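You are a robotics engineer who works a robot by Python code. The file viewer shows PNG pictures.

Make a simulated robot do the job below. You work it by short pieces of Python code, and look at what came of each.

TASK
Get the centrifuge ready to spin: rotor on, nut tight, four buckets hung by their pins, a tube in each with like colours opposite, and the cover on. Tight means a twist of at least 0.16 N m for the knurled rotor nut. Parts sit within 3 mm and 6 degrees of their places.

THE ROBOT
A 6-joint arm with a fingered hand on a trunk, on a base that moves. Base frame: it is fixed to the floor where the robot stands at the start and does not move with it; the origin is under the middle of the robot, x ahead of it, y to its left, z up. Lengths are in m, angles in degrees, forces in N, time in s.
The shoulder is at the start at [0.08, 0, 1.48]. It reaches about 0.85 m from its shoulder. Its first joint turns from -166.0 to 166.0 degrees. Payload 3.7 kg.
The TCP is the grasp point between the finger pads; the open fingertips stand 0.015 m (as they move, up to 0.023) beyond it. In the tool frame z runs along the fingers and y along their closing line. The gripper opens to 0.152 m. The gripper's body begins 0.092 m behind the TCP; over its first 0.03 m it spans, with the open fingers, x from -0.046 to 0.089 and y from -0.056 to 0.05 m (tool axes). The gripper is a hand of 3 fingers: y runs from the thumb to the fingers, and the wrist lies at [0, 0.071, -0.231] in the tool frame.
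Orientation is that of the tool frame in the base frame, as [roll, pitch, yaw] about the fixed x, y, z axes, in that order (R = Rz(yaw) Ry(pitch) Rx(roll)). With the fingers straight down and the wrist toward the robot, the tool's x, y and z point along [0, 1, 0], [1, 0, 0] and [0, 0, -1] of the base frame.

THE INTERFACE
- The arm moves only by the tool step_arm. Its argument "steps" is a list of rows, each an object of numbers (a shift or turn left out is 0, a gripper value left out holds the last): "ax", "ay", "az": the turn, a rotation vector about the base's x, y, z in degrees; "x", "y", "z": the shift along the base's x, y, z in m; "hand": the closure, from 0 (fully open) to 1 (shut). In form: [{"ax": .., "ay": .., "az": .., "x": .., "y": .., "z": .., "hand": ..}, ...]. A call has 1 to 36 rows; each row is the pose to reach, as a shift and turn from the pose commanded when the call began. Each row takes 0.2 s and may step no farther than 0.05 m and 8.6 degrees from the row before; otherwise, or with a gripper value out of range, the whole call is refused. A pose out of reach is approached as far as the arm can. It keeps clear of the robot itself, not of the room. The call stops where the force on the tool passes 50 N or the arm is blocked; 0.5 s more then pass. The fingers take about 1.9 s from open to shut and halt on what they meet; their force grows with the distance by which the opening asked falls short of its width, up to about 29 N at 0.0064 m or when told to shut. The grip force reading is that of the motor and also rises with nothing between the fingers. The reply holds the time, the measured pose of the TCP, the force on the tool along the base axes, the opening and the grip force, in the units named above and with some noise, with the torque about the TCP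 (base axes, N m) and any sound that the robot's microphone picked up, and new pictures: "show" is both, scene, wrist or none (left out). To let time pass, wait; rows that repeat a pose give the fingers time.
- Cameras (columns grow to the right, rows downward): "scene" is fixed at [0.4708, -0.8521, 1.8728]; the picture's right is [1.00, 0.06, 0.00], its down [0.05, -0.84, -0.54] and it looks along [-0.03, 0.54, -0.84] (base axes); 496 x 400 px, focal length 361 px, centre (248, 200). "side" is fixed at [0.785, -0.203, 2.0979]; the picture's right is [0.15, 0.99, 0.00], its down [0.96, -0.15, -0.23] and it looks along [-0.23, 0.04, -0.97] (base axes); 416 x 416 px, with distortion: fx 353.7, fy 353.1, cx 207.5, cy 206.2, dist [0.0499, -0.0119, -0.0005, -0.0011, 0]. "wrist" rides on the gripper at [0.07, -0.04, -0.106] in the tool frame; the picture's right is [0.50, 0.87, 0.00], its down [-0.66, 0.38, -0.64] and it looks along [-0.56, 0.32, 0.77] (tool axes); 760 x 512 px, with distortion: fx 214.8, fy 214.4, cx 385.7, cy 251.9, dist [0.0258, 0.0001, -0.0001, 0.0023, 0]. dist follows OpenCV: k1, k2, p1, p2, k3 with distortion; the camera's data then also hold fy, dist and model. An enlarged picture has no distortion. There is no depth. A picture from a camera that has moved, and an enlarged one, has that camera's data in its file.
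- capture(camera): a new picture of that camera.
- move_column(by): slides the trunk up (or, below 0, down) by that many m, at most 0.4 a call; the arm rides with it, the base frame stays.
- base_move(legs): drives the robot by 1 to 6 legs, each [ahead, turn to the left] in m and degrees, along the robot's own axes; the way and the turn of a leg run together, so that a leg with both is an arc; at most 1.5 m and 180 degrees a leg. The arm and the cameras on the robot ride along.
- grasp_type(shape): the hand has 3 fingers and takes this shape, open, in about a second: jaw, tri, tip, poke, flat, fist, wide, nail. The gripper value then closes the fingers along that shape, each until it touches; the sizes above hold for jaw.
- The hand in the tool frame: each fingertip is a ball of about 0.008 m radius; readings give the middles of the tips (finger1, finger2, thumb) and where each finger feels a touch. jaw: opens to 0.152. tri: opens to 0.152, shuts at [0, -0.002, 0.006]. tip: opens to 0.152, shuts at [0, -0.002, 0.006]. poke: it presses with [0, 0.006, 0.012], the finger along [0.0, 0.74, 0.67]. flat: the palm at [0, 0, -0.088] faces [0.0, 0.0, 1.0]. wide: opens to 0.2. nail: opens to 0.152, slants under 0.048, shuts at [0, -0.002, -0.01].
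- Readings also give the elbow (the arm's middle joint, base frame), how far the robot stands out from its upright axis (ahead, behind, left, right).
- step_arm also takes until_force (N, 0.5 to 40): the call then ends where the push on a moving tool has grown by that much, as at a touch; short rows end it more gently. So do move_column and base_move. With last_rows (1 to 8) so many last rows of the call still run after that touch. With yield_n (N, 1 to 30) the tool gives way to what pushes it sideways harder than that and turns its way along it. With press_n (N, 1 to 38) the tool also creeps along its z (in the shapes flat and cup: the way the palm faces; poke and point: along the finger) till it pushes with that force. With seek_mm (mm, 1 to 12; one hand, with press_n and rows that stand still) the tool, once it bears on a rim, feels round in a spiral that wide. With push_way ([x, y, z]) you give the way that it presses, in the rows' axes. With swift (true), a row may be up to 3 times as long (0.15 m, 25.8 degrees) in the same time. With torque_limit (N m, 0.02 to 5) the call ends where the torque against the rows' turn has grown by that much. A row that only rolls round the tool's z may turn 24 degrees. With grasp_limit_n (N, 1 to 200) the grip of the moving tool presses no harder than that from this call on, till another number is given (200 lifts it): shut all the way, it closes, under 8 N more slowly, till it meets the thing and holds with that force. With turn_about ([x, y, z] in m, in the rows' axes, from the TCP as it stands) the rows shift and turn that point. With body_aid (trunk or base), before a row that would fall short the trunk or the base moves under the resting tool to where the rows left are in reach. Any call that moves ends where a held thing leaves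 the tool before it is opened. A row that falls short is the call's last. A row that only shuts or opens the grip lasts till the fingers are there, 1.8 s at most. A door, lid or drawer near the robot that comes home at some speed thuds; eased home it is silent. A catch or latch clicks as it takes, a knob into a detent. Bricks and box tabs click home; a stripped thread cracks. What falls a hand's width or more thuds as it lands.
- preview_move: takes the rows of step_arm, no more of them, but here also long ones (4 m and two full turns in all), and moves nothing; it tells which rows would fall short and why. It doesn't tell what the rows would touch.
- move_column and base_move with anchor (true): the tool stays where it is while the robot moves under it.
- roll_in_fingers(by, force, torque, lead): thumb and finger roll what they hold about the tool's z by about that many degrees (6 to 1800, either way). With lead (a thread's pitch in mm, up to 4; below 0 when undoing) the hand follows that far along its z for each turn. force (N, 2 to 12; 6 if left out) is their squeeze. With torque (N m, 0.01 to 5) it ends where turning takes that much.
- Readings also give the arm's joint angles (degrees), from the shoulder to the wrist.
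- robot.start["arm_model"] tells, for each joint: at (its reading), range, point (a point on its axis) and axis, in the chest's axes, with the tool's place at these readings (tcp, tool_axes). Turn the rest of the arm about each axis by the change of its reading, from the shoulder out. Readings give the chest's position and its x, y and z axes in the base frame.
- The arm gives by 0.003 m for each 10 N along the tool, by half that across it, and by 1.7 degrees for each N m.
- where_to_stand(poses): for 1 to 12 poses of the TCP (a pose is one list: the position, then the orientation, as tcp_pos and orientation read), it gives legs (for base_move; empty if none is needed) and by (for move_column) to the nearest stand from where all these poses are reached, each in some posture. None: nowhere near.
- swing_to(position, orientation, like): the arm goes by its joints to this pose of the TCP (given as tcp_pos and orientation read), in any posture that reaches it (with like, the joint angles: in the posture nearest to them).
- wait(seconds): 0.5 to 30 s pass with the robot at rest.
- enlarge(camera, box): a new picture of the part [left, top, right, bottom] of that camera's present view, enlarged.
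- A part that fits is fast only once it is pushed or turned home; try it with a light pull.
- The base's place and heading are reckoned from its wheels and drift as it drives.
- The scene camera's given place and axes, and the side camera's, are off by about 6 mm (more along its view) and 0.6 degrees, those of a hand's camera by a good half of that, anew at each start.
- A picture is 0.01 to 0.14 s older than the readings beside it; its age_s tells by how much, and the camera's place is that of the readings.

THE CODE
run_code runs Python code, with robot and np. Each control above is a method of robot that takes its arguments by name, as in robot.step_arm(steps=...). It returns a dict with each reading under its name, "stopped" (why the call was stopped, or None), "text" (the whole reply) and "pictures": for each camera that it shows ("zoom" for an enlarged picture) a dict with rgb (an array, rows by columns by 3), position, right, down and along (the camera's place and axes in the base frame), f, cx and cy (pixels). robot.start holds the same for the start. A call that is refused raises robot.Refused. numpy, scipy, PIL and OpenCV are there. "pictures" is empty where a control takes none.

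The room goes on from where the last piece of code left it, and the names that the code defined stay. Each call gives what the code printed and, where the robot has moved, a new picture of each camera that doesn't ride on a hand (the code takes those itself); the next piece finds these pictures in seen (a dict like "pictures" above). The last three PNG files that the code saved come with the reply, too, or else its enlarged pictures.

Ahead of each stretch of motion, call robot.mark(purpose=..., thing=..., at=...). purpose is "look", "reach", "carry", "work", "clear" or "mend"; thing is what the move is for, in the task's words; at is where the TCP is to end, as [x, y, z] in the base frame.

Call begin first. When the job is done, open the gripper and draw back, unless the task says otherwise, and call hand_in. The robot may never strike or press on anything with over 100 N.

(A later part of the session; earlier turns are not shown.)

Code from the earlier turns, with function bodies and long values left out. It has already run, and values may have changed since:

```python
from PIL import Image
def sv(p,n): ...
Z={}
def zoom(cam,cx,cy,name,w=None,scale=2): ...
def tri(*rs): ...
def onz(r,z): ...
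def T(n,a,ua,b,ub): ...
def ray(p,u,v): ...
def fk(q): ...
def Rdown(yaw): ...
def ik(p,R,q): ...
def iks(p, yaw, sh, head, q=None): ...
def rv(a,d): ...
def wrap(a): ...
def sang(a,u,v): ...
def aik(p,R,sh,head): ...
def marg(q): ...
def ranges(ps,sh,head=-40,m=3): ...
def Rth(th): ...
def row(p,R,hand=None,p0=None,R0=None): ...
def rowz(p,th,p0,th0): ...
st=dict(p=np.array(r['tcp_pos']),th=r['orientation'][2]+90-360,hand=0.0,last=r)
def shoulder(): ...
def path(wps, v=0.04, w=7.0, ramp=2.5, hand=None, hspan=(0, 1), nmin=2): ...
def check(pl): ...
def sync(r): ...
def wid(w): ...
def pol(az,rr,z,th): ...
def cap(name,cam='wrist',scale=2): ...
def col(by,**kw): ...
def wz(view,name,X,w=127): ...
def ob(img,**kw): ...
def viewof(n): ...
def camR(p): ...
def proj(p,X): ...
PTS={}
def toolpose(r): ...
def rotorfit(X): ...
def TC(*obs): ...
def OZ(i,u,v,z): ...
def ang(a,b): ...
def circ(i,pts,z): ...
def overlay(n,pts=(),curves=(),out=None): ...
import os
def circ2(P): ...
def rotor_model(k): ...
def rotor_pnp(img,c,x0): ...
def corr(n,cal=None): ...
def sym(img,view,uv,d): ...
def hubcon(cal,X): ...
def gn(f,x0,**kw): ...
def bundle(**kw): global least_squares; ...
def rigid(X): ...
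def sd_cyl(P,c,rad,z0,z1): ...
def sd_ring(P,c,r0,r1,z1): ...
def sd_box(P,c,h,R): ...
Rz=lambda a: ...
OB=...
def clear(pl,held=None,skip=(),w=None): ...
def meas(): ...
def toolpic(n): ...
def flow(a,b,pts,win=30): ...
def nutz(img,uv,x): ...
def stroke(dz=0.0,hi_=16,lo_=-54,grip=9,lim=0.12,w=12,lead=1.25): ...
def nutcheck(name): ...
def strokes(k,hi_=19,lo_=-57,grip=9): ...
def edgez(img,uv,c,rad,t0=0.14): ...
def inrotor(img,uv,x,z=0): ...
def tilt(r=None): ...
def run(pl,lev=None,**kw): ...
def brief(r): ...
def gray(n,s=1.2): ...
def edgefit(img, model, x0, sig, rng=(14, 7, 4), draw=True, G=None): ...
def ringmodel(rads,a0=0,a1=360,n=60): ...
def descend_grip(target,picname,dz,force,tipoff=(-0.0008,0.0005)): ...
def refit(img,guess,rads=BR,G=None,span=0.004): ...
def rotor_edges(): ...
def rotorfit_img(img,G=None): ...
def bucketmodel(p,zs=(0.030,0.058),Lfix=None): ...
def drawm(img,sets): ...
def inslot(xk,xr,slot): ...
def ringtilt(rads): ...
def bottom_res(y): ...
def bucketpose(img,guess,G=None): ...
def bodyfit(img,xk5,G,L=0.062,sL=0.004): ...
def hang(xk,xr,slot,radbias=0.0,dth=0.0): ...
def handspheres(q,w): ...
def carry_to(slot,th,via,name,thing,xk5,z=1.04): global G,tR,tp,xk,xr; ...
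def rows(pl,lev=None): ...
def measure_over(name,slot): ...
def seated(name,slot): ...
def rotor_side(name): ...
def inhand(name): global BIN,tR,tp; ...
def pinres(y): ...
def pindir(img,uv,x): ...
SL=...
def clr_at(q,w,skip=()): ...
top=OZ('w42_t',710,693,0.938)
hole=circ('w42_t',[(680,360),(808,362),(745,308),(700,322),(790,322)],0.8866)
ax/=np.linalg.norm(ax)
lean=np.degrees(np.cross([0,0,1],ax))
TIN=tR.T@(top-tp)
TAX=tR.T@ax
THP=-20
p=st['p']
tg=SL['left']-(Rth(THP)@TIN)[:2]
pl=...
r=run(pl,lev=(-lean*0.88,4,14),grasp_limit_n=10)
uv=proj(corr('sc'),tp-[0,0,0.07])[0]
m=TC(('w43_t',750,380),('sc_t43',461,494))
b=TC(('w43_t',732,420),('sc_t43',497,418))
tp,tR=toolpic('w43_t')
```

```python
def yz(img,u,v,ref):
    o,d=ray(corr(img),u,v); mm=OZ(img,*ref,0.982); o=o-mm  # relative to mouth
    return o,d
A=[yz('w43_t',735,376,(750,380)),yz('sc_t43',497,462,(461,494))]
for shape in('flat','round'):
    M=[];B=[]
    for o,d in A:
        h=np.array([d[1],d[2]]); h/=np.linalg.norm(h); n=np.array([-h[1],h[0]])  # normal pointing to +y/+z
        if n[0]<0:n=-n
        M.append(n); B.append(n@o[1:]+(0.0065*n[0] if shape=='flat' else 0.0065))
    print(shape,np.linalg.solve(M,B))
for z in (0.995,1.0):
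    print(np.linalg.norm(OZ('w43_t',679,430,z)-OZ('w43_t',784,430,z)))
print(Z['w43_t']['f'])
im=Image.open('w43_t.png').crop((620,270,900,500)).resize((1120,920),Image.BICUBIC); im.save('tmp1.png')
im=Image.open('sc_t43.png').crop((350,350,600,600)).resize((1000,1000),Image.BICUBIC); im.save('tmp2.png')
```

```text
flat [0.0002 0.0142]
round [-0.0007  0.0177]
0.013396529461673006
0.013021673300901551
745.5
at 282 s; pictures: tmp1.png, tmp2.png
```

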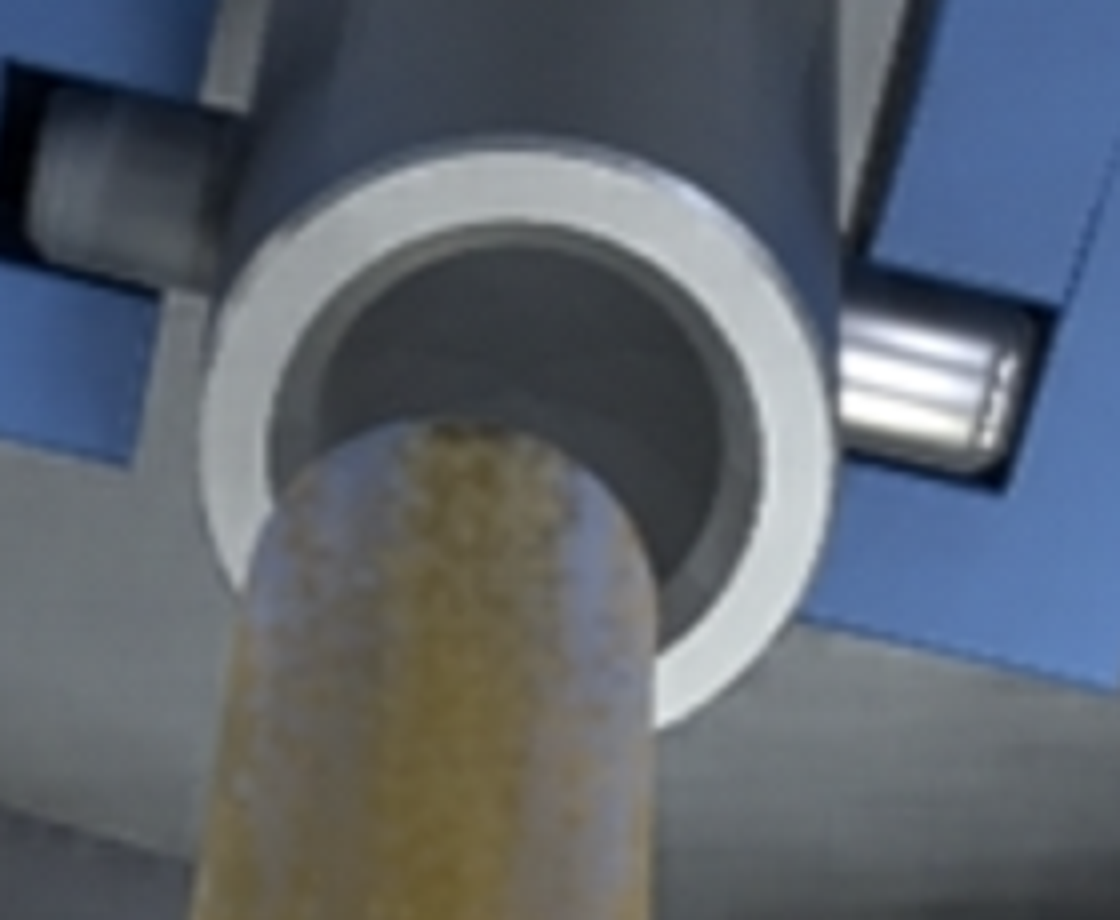

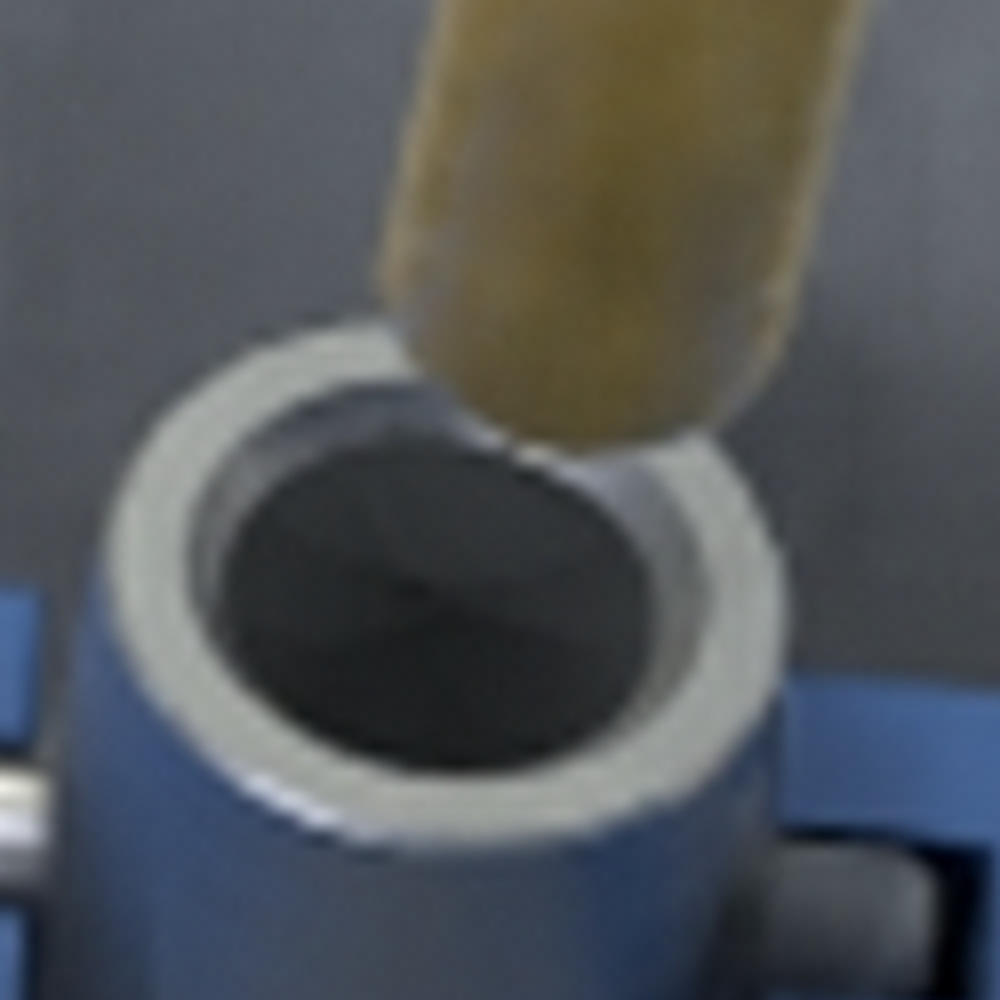

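```python
def insert_rows(dxy,zend=0.995,zslow=1.012):
    p=st['p']; zs=[]; z=p[2]; k=0
    while z>zend+1e-6:
        k+=1
        dz=0.002 if k==1 else (0.003 if z>p[2]-0.020 else (0.005 if z>zslow+0.002 else 0.002))
        z=max(z-dz,zend); zs.append(z)
    return [(np.r_[p[:2]+np.array(dxy)*min(1,(p[2]-z)/0.007),z,st['th']],None) for z in zs]
pl=insert_rows((-0.0018,0.0)); print(len(pl),check(pl),clear(pl,w=0.015))
robot.mark(purpose='carry',thing='first red tube',at=[float(x) for x in np.r_[pl[-1][0][:2],1.0]])
r=run(pl,until_force=3); print(r['text'])
cap('w44'); wz('w44','w44_t',[0.632,-0.085,0.99],w=220)
zoom('scene',*proj(seen['scene'],[0.632,-0.085,0.99])[0],'sc_t44')
```

```text
25 (25, np.float64(11.4), 0, array([ -95.,   23.,  103.,  -37., -104., -131.])) {'bowl': (26, 24), 'hub': (23, 24), 'rotor': (12, 24), 'nut': (20, 24), 'bL': (-2, 24)}
time_s:287.0 | tcp_pos:[0.63, -0.0876, 1.0036] | orientation:[-178.8, 1.9, -109.7] | contact_force:[-0.2, 0.5, 1.6] | torque:[-0.02, 0.01, 0.03] | gripper_width:0.0129 | grip_force:9.8 | stopped: stopped in row 23: the force on the tool changed by as much as was asked; the commanded pose now lies on the row's line, as far along as the tool got
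    {'touch': [[0.0059, 0.0043, 0.0063], [-0.0085, 0.0043, 0.0056], [-0.0011, -0.0077, 0.004]]}
time_s: 287.0
tcp_pos: [0.63, -0.0876, 1.0036]
orientation: [-178.8, 1.9, -109.7]
contact_force: [-0.2, 0.5, 1.6]
torque: [-0.02, 0.01, 0.03]
gripper_width: 0.0129
grip_force: 9.8
shape: tip
fingertips: [[0.0109, 0.0063, 0.0057], [-0.0122, 0.0079, 0.0061], [0.0004, -0.0138, 0.0051]]
touch: [[0.0059, 0.0043, 0.0063], [-0.0085, 0.0043, 0.0056], [-0.0011, -0.0077, 0.004]]
joint angles: [-95.4, 16.7, 0.0, 96.2, -35.9, -90.9, -122.1]
elbow: [0.3798, -0.2506, 1.1624]
joints allow a turn about the tool's z of: [40.0, -50.0]
trunk travel left (down, up): [-0.839, 0.001]
robot x, y, heading: [0.2339, -0.2798, -50.2]
stands out: [0.268, 0.268, 0.477, 0.304]
chest position: [0.2346, -0.2825, 1.4777]
chest axes: [[0.6415, -0.7671, 0.0], [0.7671, 0.6415, -0.0003], [0.0002, 0.0002, 1.0]]
stopped in row 23: the force on the tool changed by as much as was asked; the commanded pose now lies on the row's line, as far along as the tool got
at 287 s; pictures: scene, side, w44.png, w44_t.png, sc_t44.png
```

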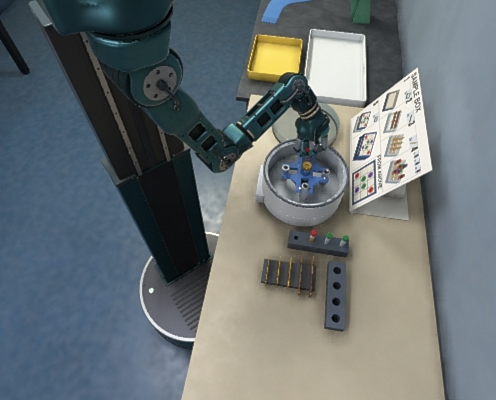

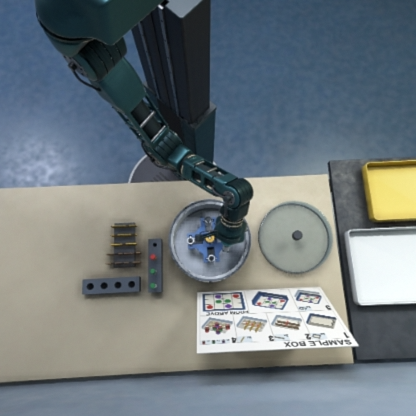

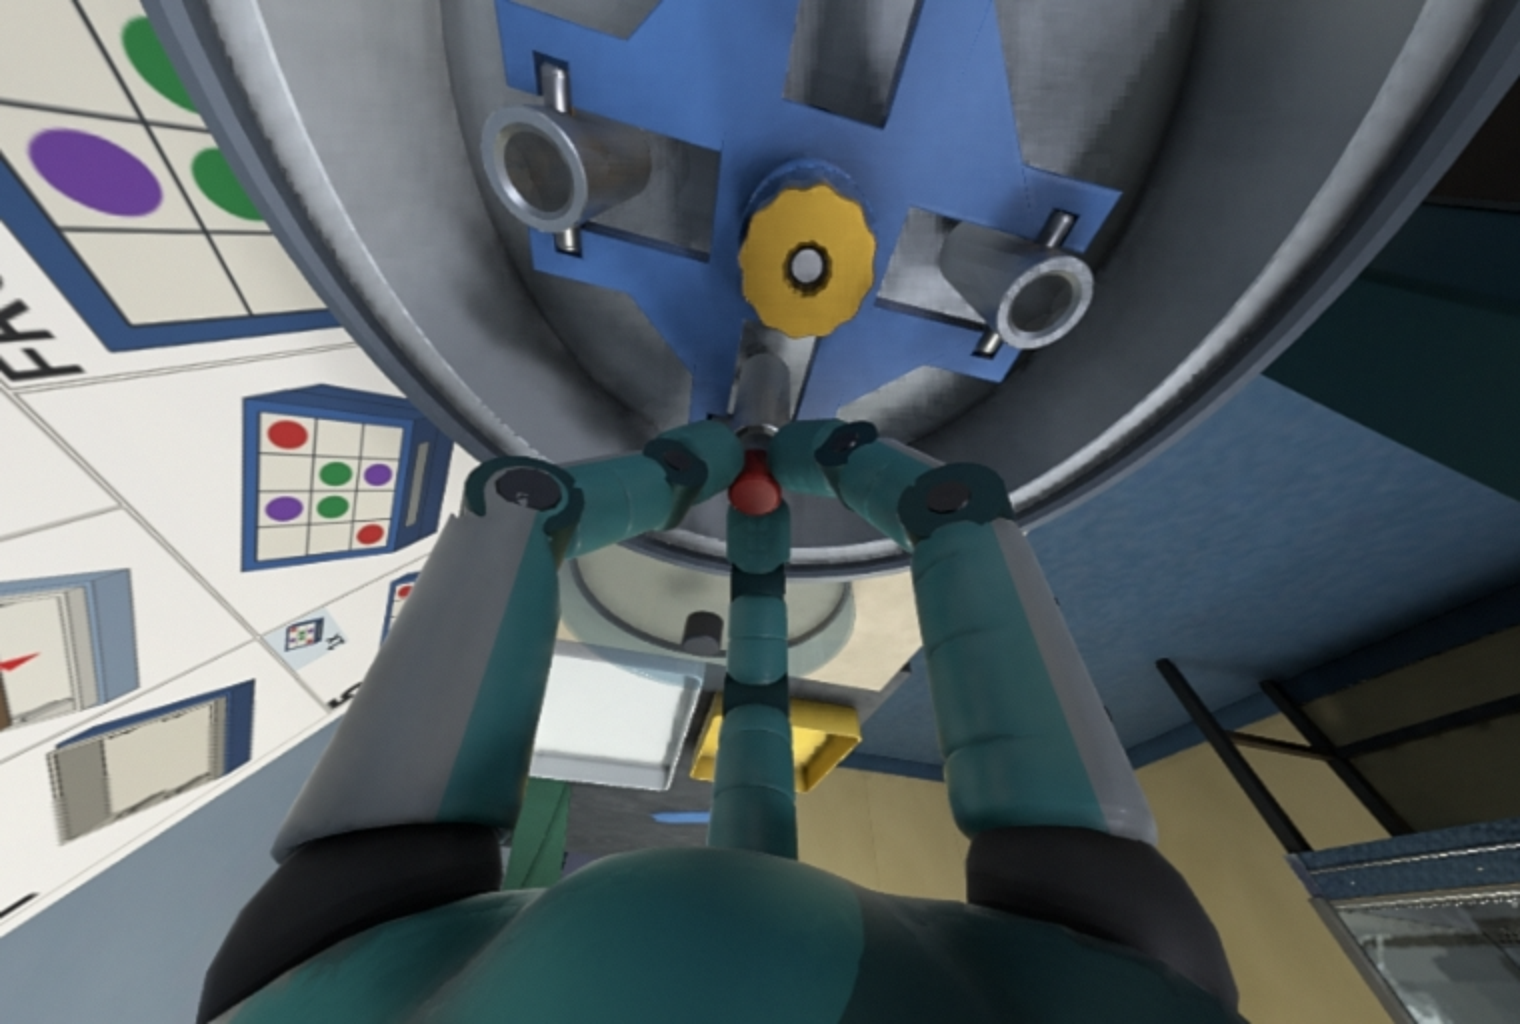

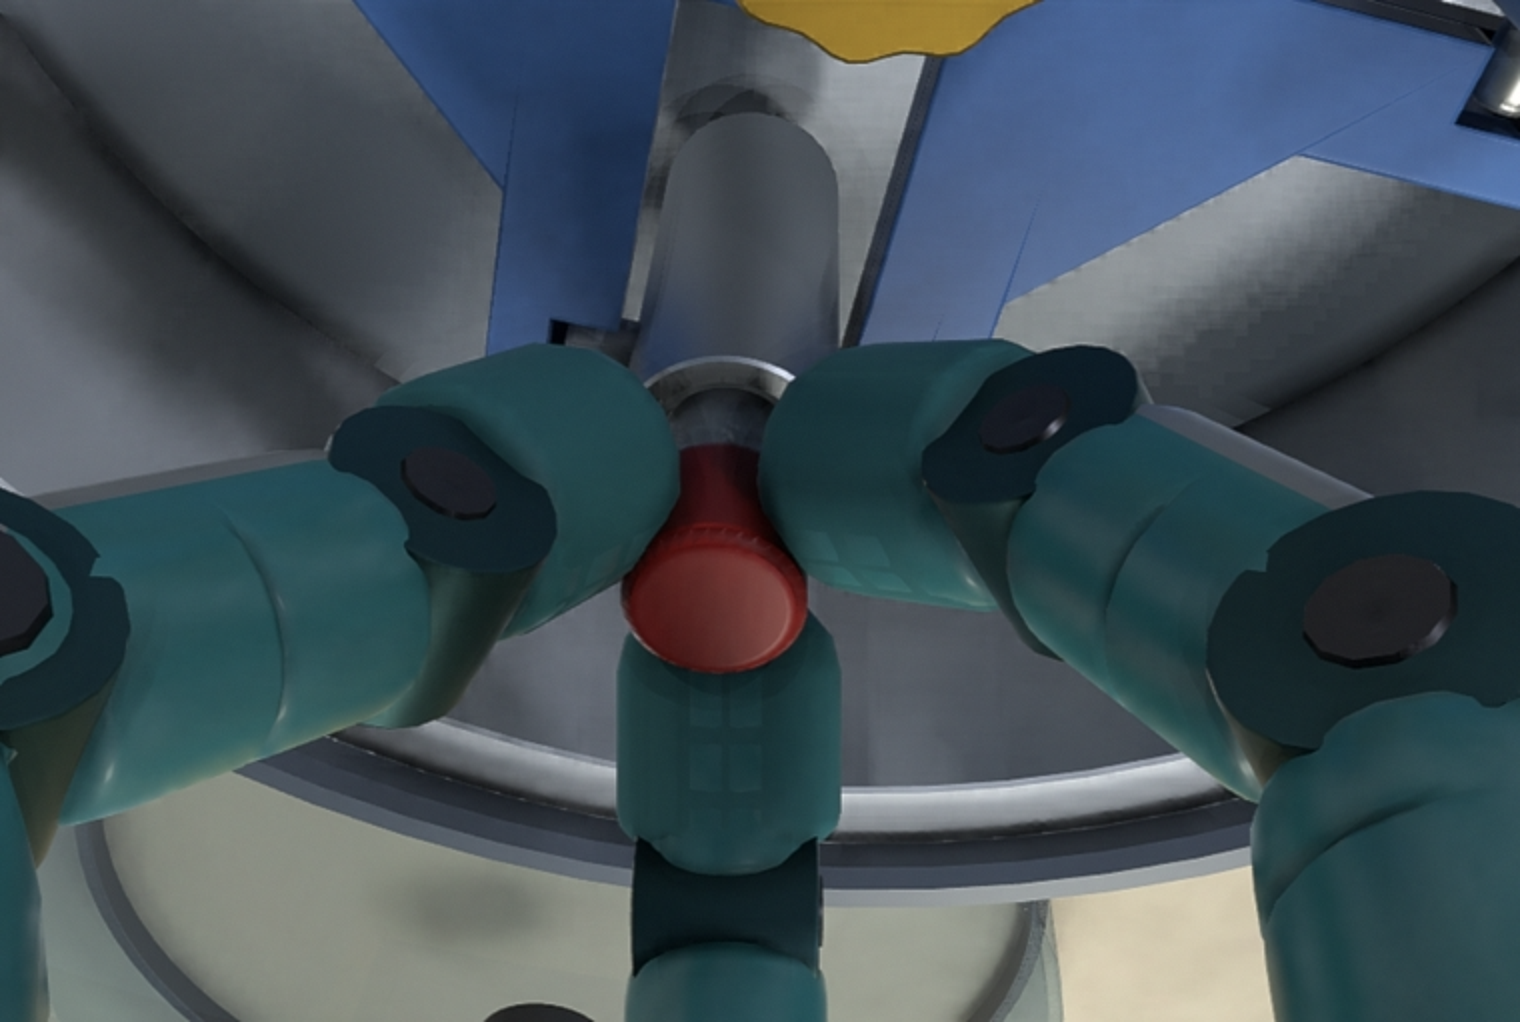

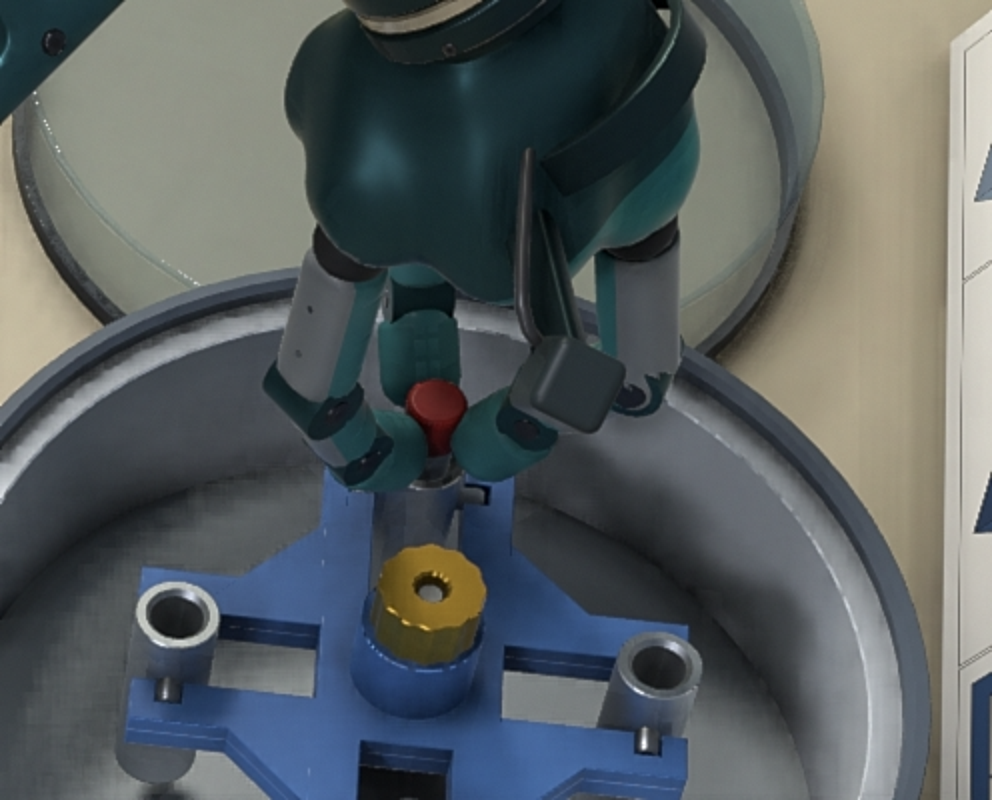

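```python
def cylo(c,r,ztop):
    c=np.array(c[:2],float)
    def f(P):
        dr=np.linalg.norm(P[:,:2]-c,axis=1)-r; dz=P[:,2]-ztop
        return np.where((dr>0)&(dz>0),np.hypot(dr,dz),np.maximum(dr,dz))
    return f
OB['tL']=cylo((0.632,-0.085),0.008,1.005)
sh,hd=shoulder()
t=PTS['t1']
for th in range(-100,-35,5):
    print(th,clr_at([t[0],t[1],t[2]-0.0015,th],0.028,skip=('t1',)),round(marg(aik(t,Rth(th),sh,hd)),1),round(marg(aik(t+[0,0,0.14],Rth(th),sh,hd)),1))
print(Rth(-68))
```

```text
-100 {'bowl': 11, 't2': 5} 4.5 -15.4
-95 {'t2': 7} 7.1 -12.8
-90 {'t2': 9} 9.8 -10.3
-85 {'t2': 12} 12.5 -7.8
-80 {'t2': 14} 15.4 -5.3
-75 {} 18.2 -2.9
-70 {} 21.1 -0.5
-65 {'bowl': 14} 24.1 1.8
-60 {'bowl': 10} 27.0 4.1
-55 {'bowl': 6} 29.9 6.2
-50 {'bowl': 3, 't2': 15} 32.8 8.3
-45 {'bowl': 0, 't2': 12} 35.5 10.3
-40 {'bowl': -2, 't2': 10} 38.2 12.1
[[-0.9272 -0.3746 -0.    ]
 [-0.3746  0.9272  0.    ]
 [ 0.      0.     -1.    ]]
at 287 s; pictures: none, as the robot has not moved
```

```python
TIPT=np.array([-0.001,0.0003])
def release_rows(zup=1.035,w=0.026):
    p=st['p']; q=np.r_[p,st['th']]
    return [(q,wid(w))]
p=st['p'].copy(); t=PTS['t1']; th=-68
pre=t+[0,0,0.024]-Rth(th)@np.r_[TIPT,0]
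pl0=[(np.r_[p,st['th']],wid(0.026))]
pl1=path([[p[0],p[1],1.03,-20],[p[0]+0.004,p[1]-0.05,1.05,-27],[pre[0]-0.004,pre[1]+0.05,1.04,-58],[pre[0],pre[1],0.995,-68],[pre[0],pre[1],pre[2],-68]],v=0.035,ramp=3)
pl1=[(q,wid(0.028) if i>4 else None) for i,(q,h) in enumerate(pl1)]
print(check(pl1),clear(pl1,w=0.028)); 
for q,h in pl1: print(q.round(4))
print(tilt())
```

```text
(13, np.float64(7.4), 7, array([ -71.,   14.,  110.,  -41., -108., -123.])) {'bowl': (25, 12), 'hub': (25, 0), 'rotor': (24, 0), 't1': (13, 12), 't2': (27, 12), 'nut': (22, 0), 'bL': (11, 0), 'tL': (3, 0)}
[  0.63    -0.0876   1.0094 -19.7125]
[  0.63    -0.0876   1.0267 -19.9116]
[  0.6315  -0.1074   1.0443 -22.756 ]
[  0.6344  -0.1412   1.05   -27.5864]
[  0.6388  -0.1755   1.0494 -33.8491]
[  0.6441  -0.2091   1.048  -40.7452]
[  0.6493  -0.2412   1.0457 -47.6696]
[  0.654   -0.2733   1.0423 -54.594 ]
[  0.6573  -0.3061   1.0339 -61.2828]
[  0.6594  -0.3326   1.0121 -66.5743]
[  0.6599  -0.3398   0.985  -68.    ]
[  0.6599  -0.3398   0.9677 -68.    ]
[  0.6599  -0.3398   0.9619 -68.    ]
[-1.3836  1.7699  0.    ]
at 287 s; pictures: none, as the robot has not moved
```

```python
pl1=path([[p[0],p[1],1.036,-20],[p[0]+0.004,p[1]-0.05,1.052,-27],[pre[0]-0.004,pre[1]+0.05,1.04,-58],[pre[0],pre[1],0.995,-68],[pre[0],pre[1],pre[2],-68]],v=0.033,ramp=3)
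pl1=[(q,wid(0.028) if i>4 else None) for i,(q,h) in enumerate(pl1)]
robot.mark(purpose='clear',thing='first red tube',at=[float(p[0]),float(p[1]),1.036])
r=run(pl0)
robot.mark(purpose='reach',thing='second red tube',at=[float(x) for x in t])
r=run(pl1,lev=(tilt(),3,10)); print(r['orientation'])
cap('w45'); wz('w45','w45_t',t+[0,0,-0.01],w=200)
zoom('scene',*proj(seen['scene'],[0.632,-0.085,0.99])[0],'sc_t45')
```

```text
time_s:288.2 | tcp_pos:[0.6297, -0.0876, 1.0032] | orientation:[-178.8, 1.9, -109.7] | contact_force:[0.6, 0.8, -0.7] | torque:[-0.02, 0.0, -0.05] | gripper_width:0.0263 | grip_force:0.2 | stopped: None
    {'mean force': [0.12, 0.18, 0.67]}
time_s:291.3 | tcp_pos:[0.6594, -0.3411, 0.96] | orientation:[179.7, 0.2, -158.0] | contact_force:[0.5, -0.1, -0.1] | torque:[-0.02, 0.02, 0.0] | gripper_width:0.0282 | grip_force:0.0 | stopped: None
[179.7, 0.2, -158.0]
at 291 s; pictures: scene, side, w45.png, w45_t.png, sc_t45.png
```

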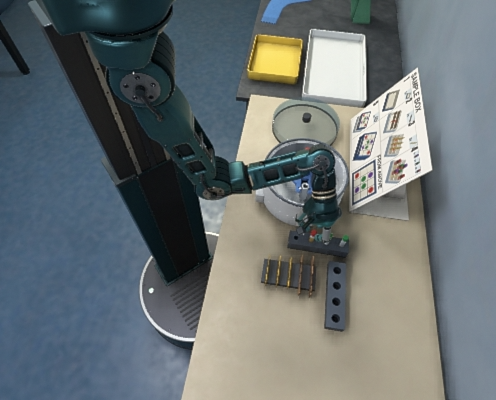

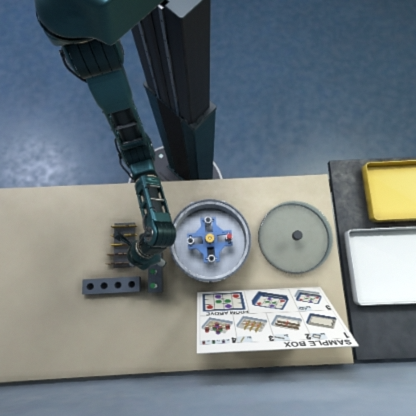

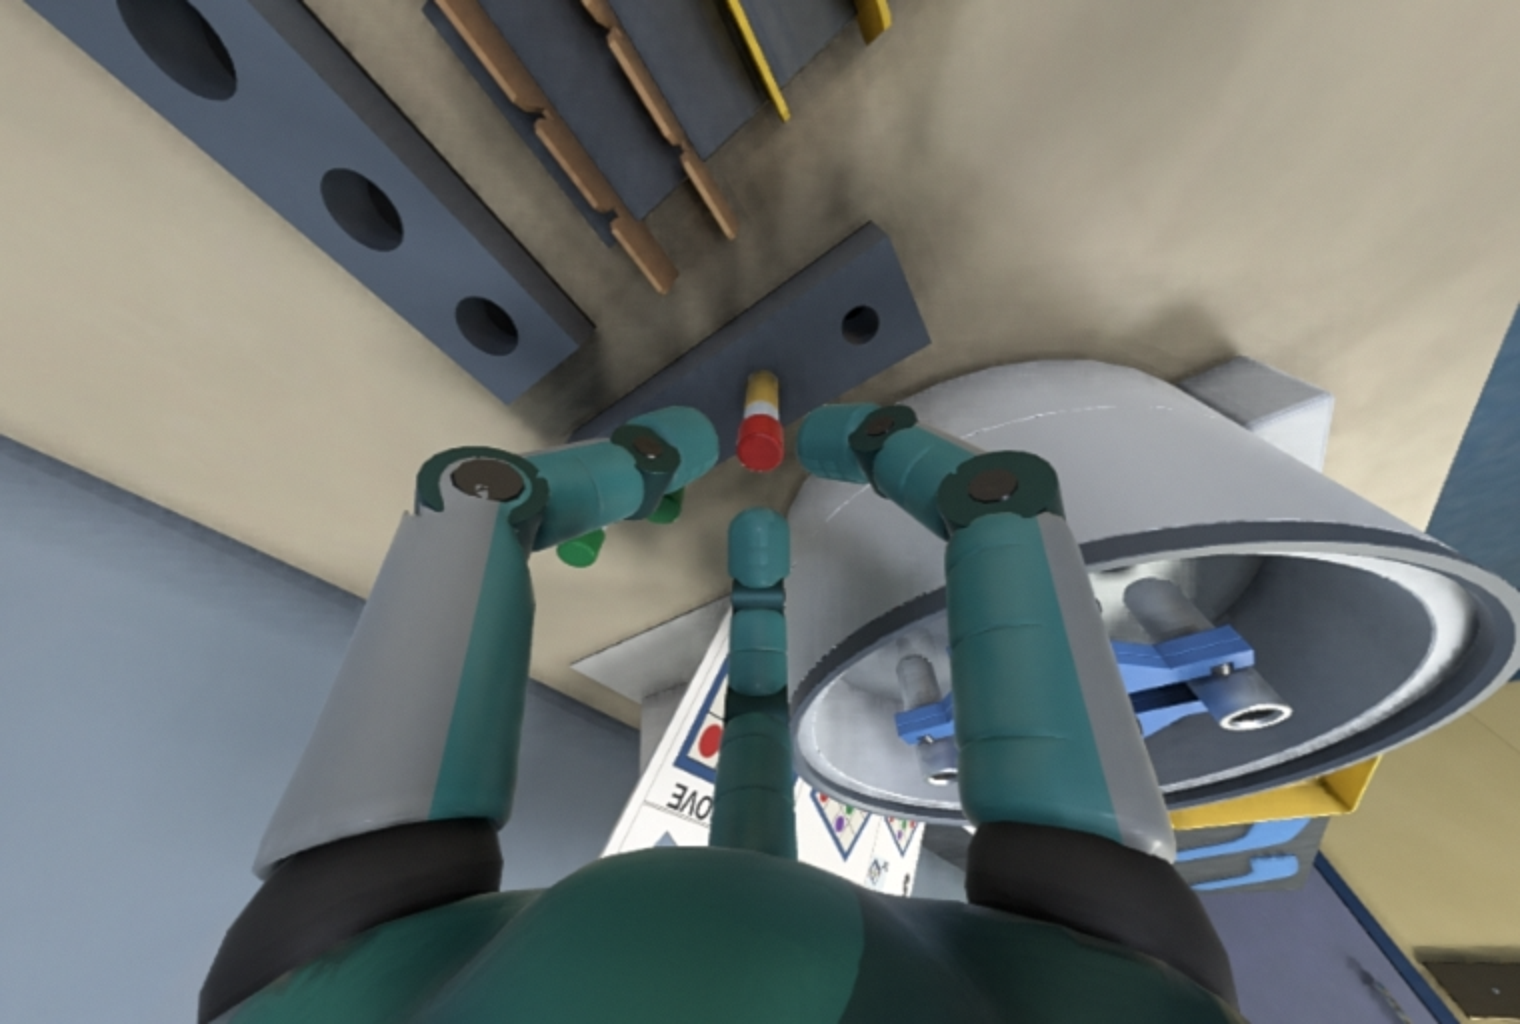

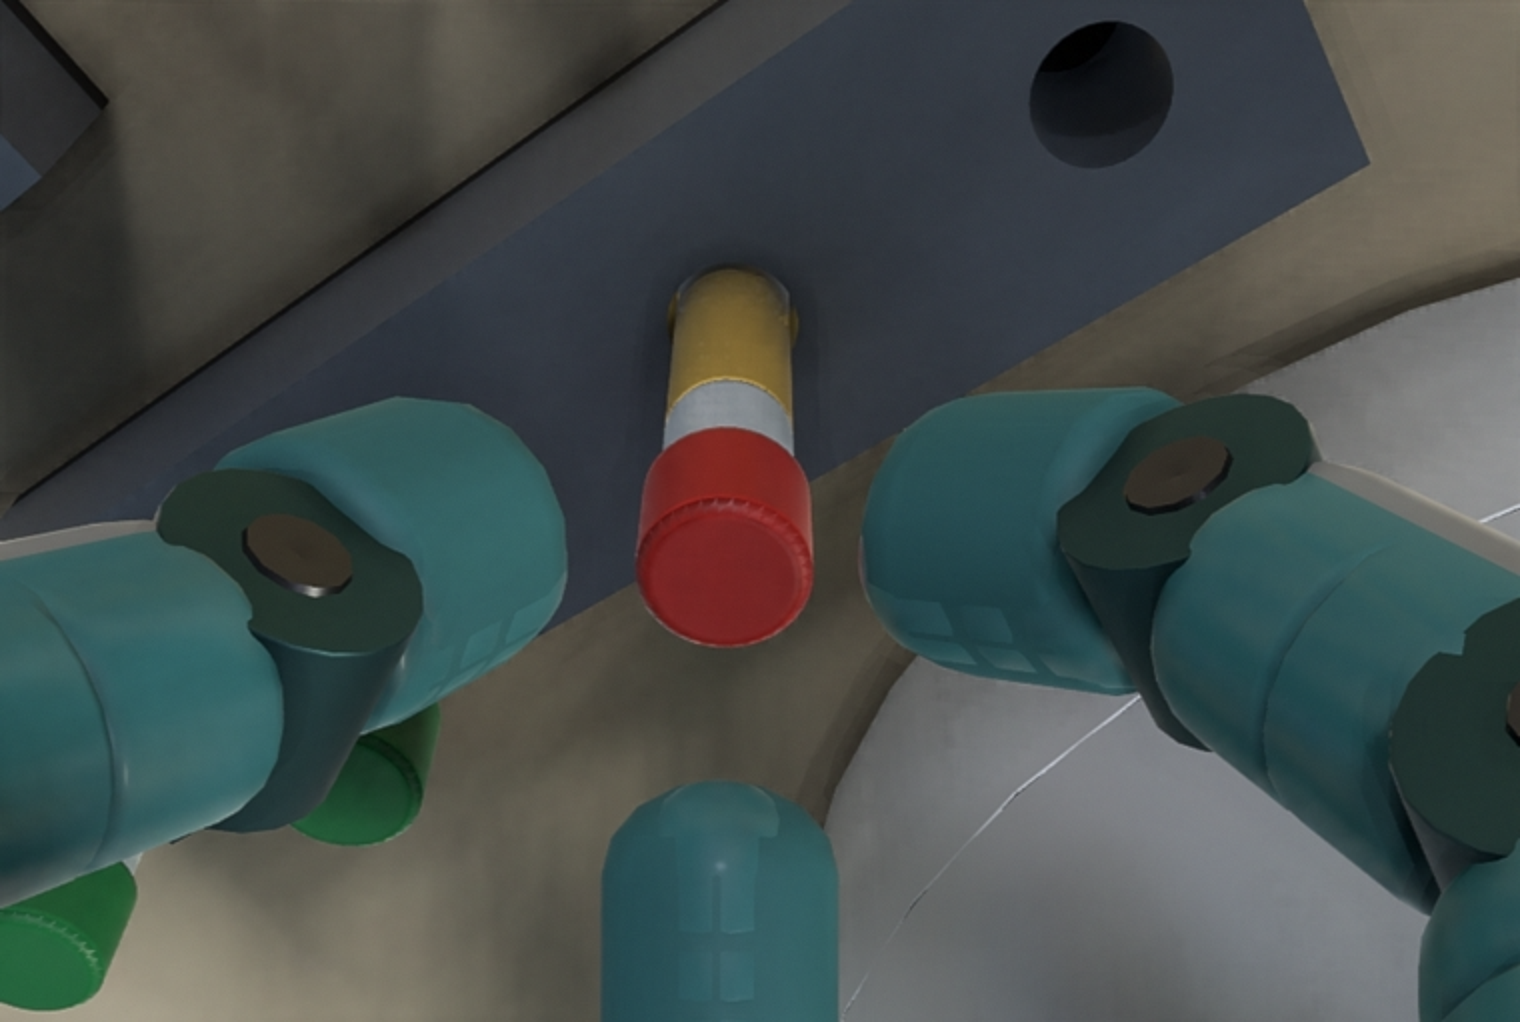

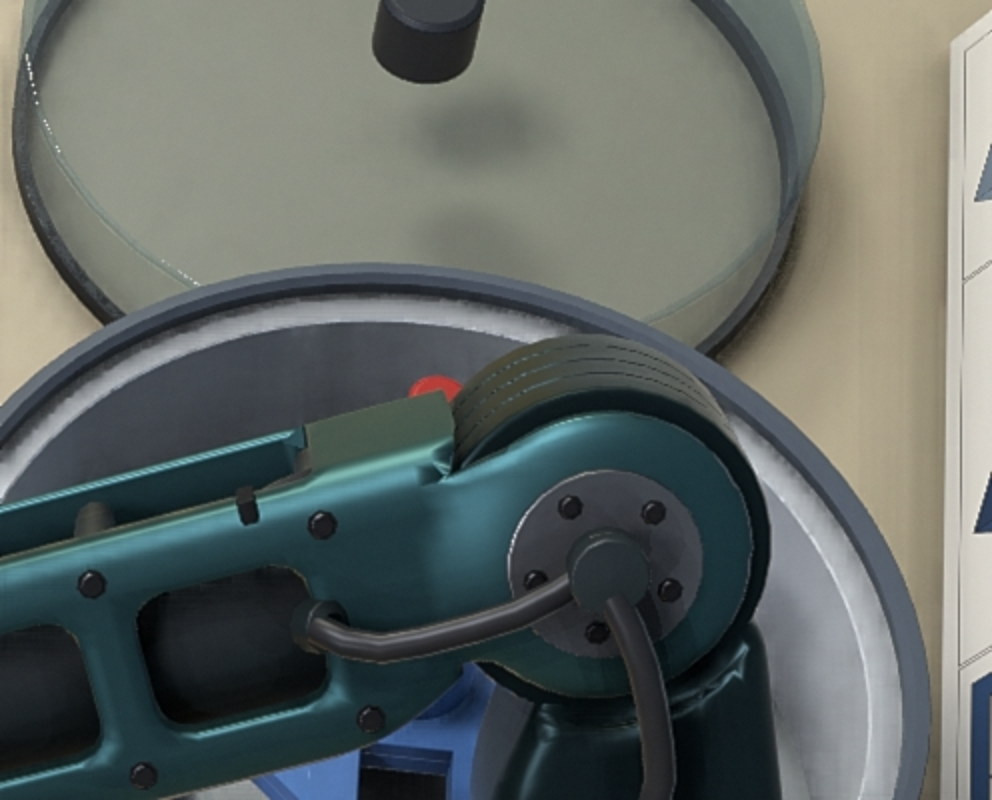

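```python
tp,tR=toolpic('w45_t'); print(tp,st['p'])
for z in (0.937,0.938,0.939):
    c=OZ('w45_t',725,571,z); print(c, tR.T@(c-tp), np.linalg.norm(OZ('w45_t',638,568,z)-OZ('w45_t',813,574,z)))
print(OZ('w45_t',1101,94,0.8866),OZ('w45_t',733,320,0.8866),PTS['t0'],PTS['t1'])
print(OZ('w45_t',1369,162,0.8866),PTS['trC'])
print(st['last']['fingertips'],circ2(st['last']['fingertips']))
```

```text
[ 0.6593 -0.3419  0.96  ] [ 0.6599 -0.3398  0.9619]
[ 0.6604 -0.34    0.937 ] [-0.0016  0.0012  0.023 ] 0.015708297488098842
[ 0.66   -0.3405  0.938 ] [-0.001   0.0009  0.022 ] 0.015580868969229956
[ 0.6595 -0.341   0.939 ] [-0.0005  0.0006  0.021 ] 0.01545344045036095
[ 0.6145 -0.3364  0.8866] [ 0.66   -0.3405  0.8866] [ 0.6148 -0.335   0.938 ] [ 0.6607 -0.3391  0.9379]
[ 0.5957 -0.3128  0.8866] [ 0.5962 -0.3115  0.8862]
[[0.0189, 0.0112, 0.0063], [-0.0187, 0.0113, 0.0059], [0.0, -0.0216, 0.0055]] [0.0001 0.0002 0.0218]
at 291 s; pictures: none, as the robot has not moved
```

```python
c=OZ('w45_t',725,571,0.938)
r=descend_grip(c,'w45_t',-0.0015,7.5,tipoff=(-0.001,0.0003)); print(r['text'])
cap('w46'); wz('w46','w46_t',c+[0,0,-0.01],w=200)
```

```text
shift [-0.0002  0.0007 -0.0235]
{'bowl': (16, 4), 't1': (5, 3), 't2': (21, 4)}
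time_s:293.6 | tcp_pos:[0.6605, -0.3395, 0.9375] | orientation:[179.7, 0.3, -158.0] | contact_force:[-0.2, 0.4, -0.7] | torque:[-0.01, 0.02, -0.01] | gripper_width:0.0124 | grip_force:7.2 | stopped: None
    {'mean force': [-0.05, -0.24, 0.37], 'touch': [[0.0083, 0.004, 0.0062], [-0.0054, 0.0032, 0.0058], [0.0008, -0.0079, 0.0063]]}
[[0.0129, 0.0083, 0.0062], [-0.0111, 0.0063, 0.006], [0.0001, -0.014, 0.0058]] [0.0015 0.     0.0141]
time_s: 293.6
tcp_pos: [0.6605, -0.3395, 0.9375]
orientation: [179.7, 0.3, -158.0]
contact_force: [-0.2, 0.4, -0.7]
mean force: [-0.05, -0.24, 0.37]
torque: [-0.01, 0.02, -0.01]
gripper_width: 0.0124
grip_force: 7.2
shape: tip
fingertips: [[0.0129, 0.0083, 0.0062], [-0.0111, 0.0063, 0.006], [0.0001, -0.014, 0.0058]]
touch: [[0.0083, 0.004, 0.0062], [-0.0054, 0.0032, 0.0058], [0.0008, -0.0079, 0.0063]]
joint angles: [-61.4, 9.5, 0.0, 92.5, -39.0, -92.3, -105.7]
elbow: [0.3755, -0.3248, 1.1483]
joints allow a turn about the tool's z of: [40.0, -60.0]
trunk travel left (down, up): [-0.839, 0.001]
robot x, y, heading: [0.2339, -0.2798, -50.2]
stands out: [0.378, 0.268, 0.367, 0.304]
chest position: [0.2344, -0.2826, 1.4777]
chest axes: [[0.6415, -0.7671, 0.0], [0.7671, 0.6415, -0.0001], [0.0, 0.0001, 1.0]]
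at 294 s; pictures: scene, side, w46.png, w46_t.png
```

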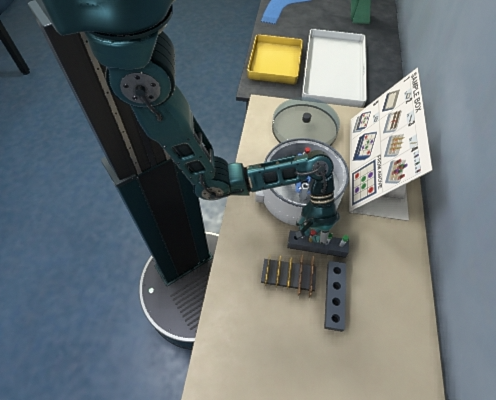

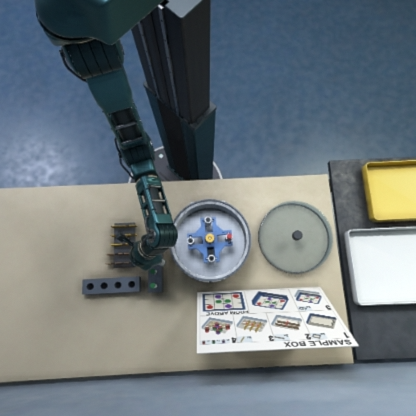

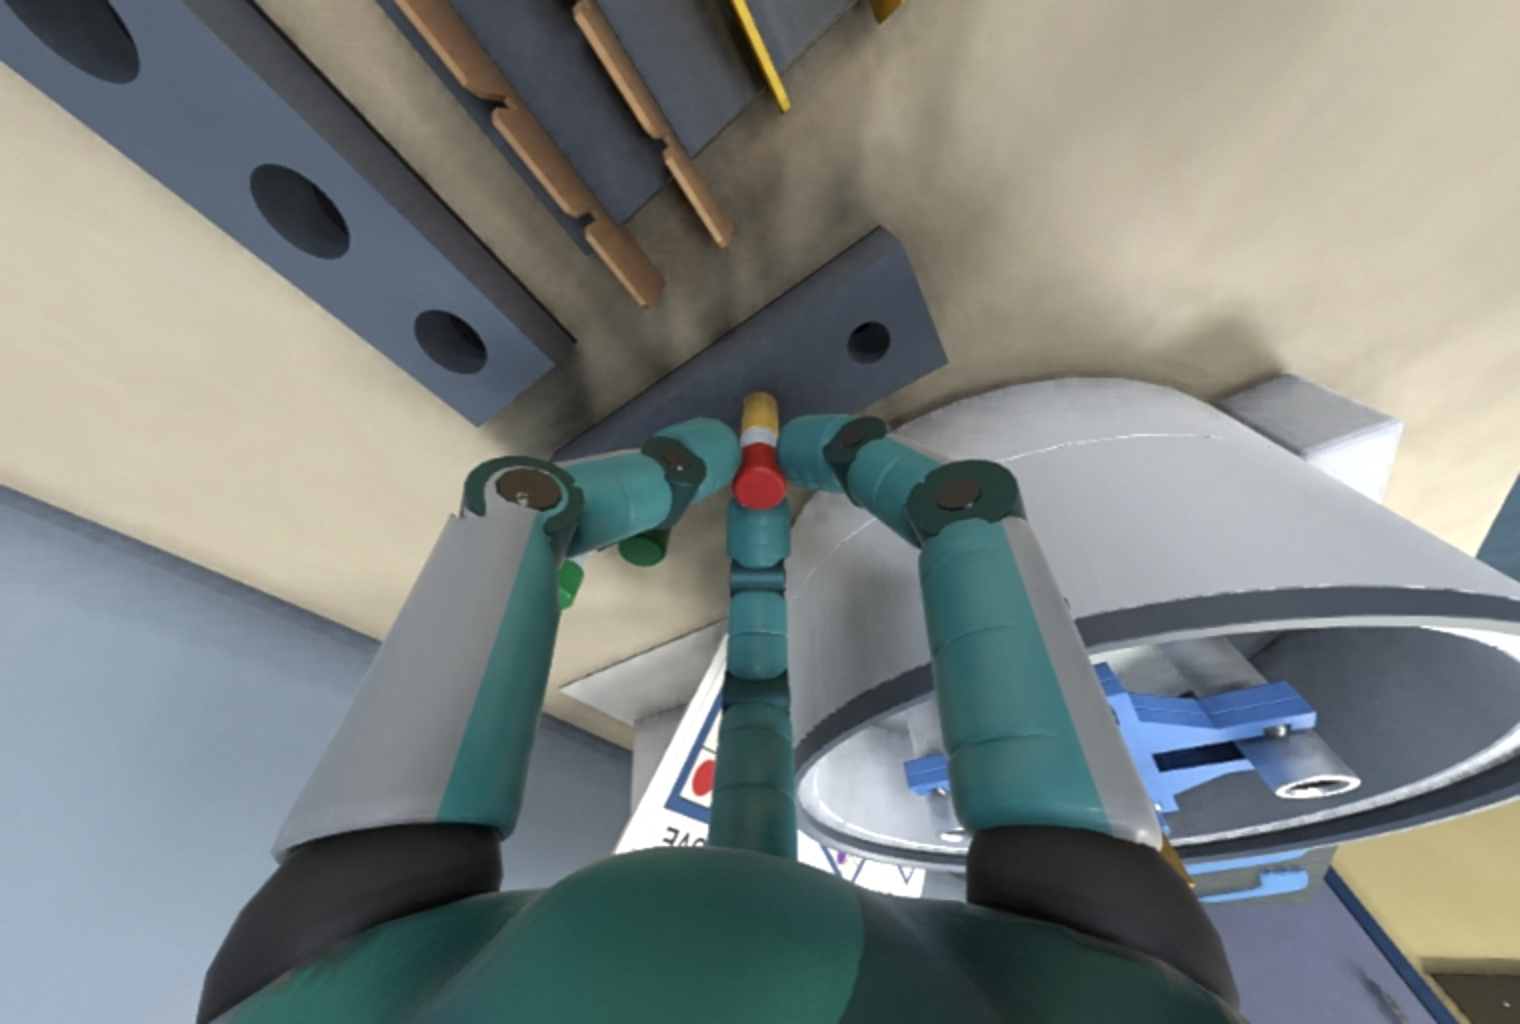

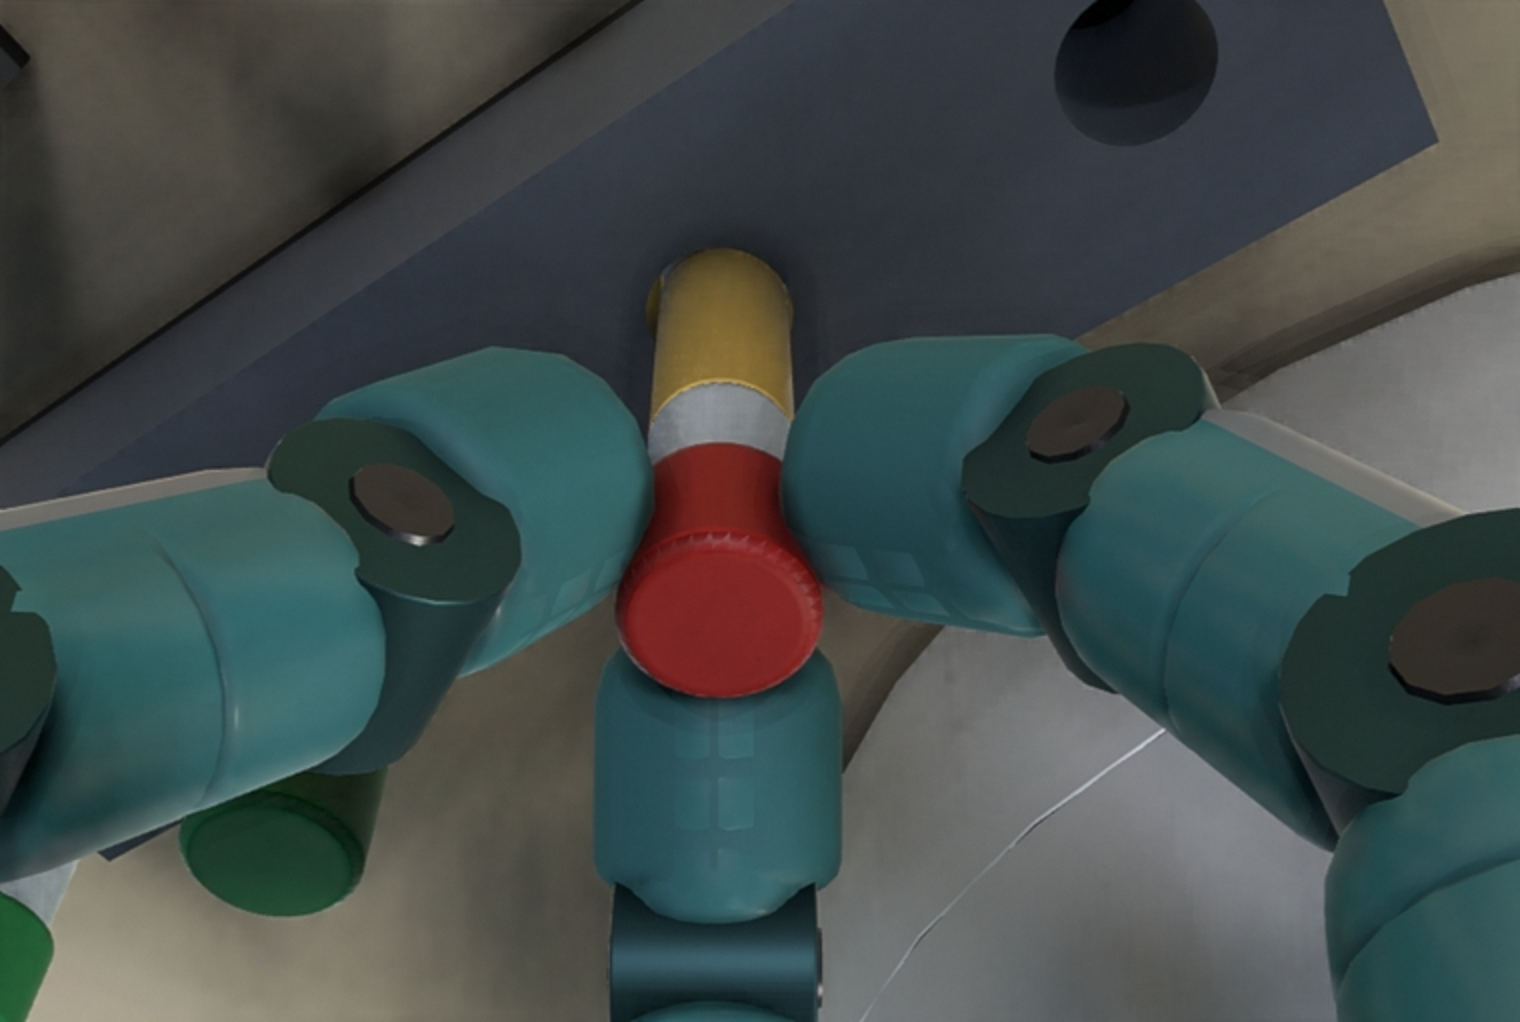

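```python
OB.pop('t1',None)
s=SL['right']
for th in range(-45,11,5): print(th,clr_at([s[0],s[1],1.003,th],0.026,skip=('bR',)),round(marg(aik(np.r_[s,1.078],Rth(th),sh,hd)),1),round(marg(aik(np.r_[s,1.0],Rth(th),sh,hd)),1))
p=st['p'].copy(); th=-30
e=np.r_[s,1.077]-Rth(th)@np.array([0.0012,0,0])
pl=path([[p[0],p[1],0.985,-68],[p[0]-0.002,p[1]+0.01,1.05,-60],[e[0]+0.012,e[1]-0.06,1.078,-43],[e[0],e[1],1.077,th]],v=0.025,ramp=3)
print(check(pl),clear(pl,held=(0.08,0.0065),w=0.014))
for q,h in pl: print(q.round(4))
```

```text
-45 {'nut': 9} 0.9 13.0
-40 {'nut': 8} 3.2 15.7
-35 {'nut': 8} 5.3 18.4
-30 {'nut': 8} 7.4 21.0
-25 {'nut': 8} 9.4 23.5
-20 {'nut': 9} 11.3 25.9
-15 {'nut': 10} 13.0 28.2
-10 {'nut': 12} 14.6 25.6
-5 {'nut': 13} 14.6 20.6
0 {} 10.5 15.5
5 {} 6.3 10.2
10 {} 2.0 4.8
(13, np.float64(5.6), 8, array([ -72.,   13.,  120.,  -38., -109., -136.])) {'bowl': (16, 8), 'rotor': (29, 12), 'trackk': (-24, 0), 't2': (22, 0), 'bR': (14, 12)}
[  0.6597  -0.339    0.9425 -68.    ]
[  0.6597  -0.339    0.9548 -68.    ]
[  0.6597  -0.339    0.9753 -68.    ]
[  0.6596  -0.3385   0.9998 -67.4484]
[  0.6591  -0.3356   1.0242 -64.8891]
[  0.6579  -0.3298   1.0481 -60.5206]
[  0.6531  -0.313    1.0645 -54.4446]
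[  0.6466  -0.2913   1.0739 -48.7615]
[  0.6404  -0.2679   1.078  -43.0549]
[  0.6351  -0.2439   1.0779 -37.4752]
[  0.6311  -0.2238   1.0776 -33.1994]
[  0.629   -0.2117   1.0772 -30.7823]
[  0.6283  -0.2077   1.077  -30.    ]
at 294 s; pictures: none, as the robot has not moved
```

```python
robot.mark(purpose='carry',thing='second red tube',at=[float(e[0]),float(e[1]),1.003])
r=run(pl,grasp_limit_n=10); print(r['fingertips'],circ2(r['fingertips']))
cap('w47'); wz('w47','w47_t',np.r_[s,1.02],w=220)
zoom('scene',*proj(seen['scene'],np.r_[s,1.02])[0],'sc_t47')
```

```text
time_s:296.8 | tcp_pos:[0.6276, -0.2061, 1.0761] | orientation:[179.6, 0.2, -120.1] | contact_force:[0.7, -1.3, 1.1] | torque:[0.0, -0.01, 0.01] | gripper_width:0.013 | grip_force:10.0 | stopped: None
    {'touch': [[0.0076, 0.004, 0.0053], [-0.0064, 0.0029, 0.0061], [0.0009, -0.0078, 0.0053]]}
[[0.0132, 0.0064, 0.0052], [-0.0111, 0.0063, 0.006], [-0.0003, -0.014, 0.0046]] [ 0.0011 -0.0002  0.0138]
at 297 s; pictures: scene, side, w47.png, w47_t.png, sc_t47.png
```

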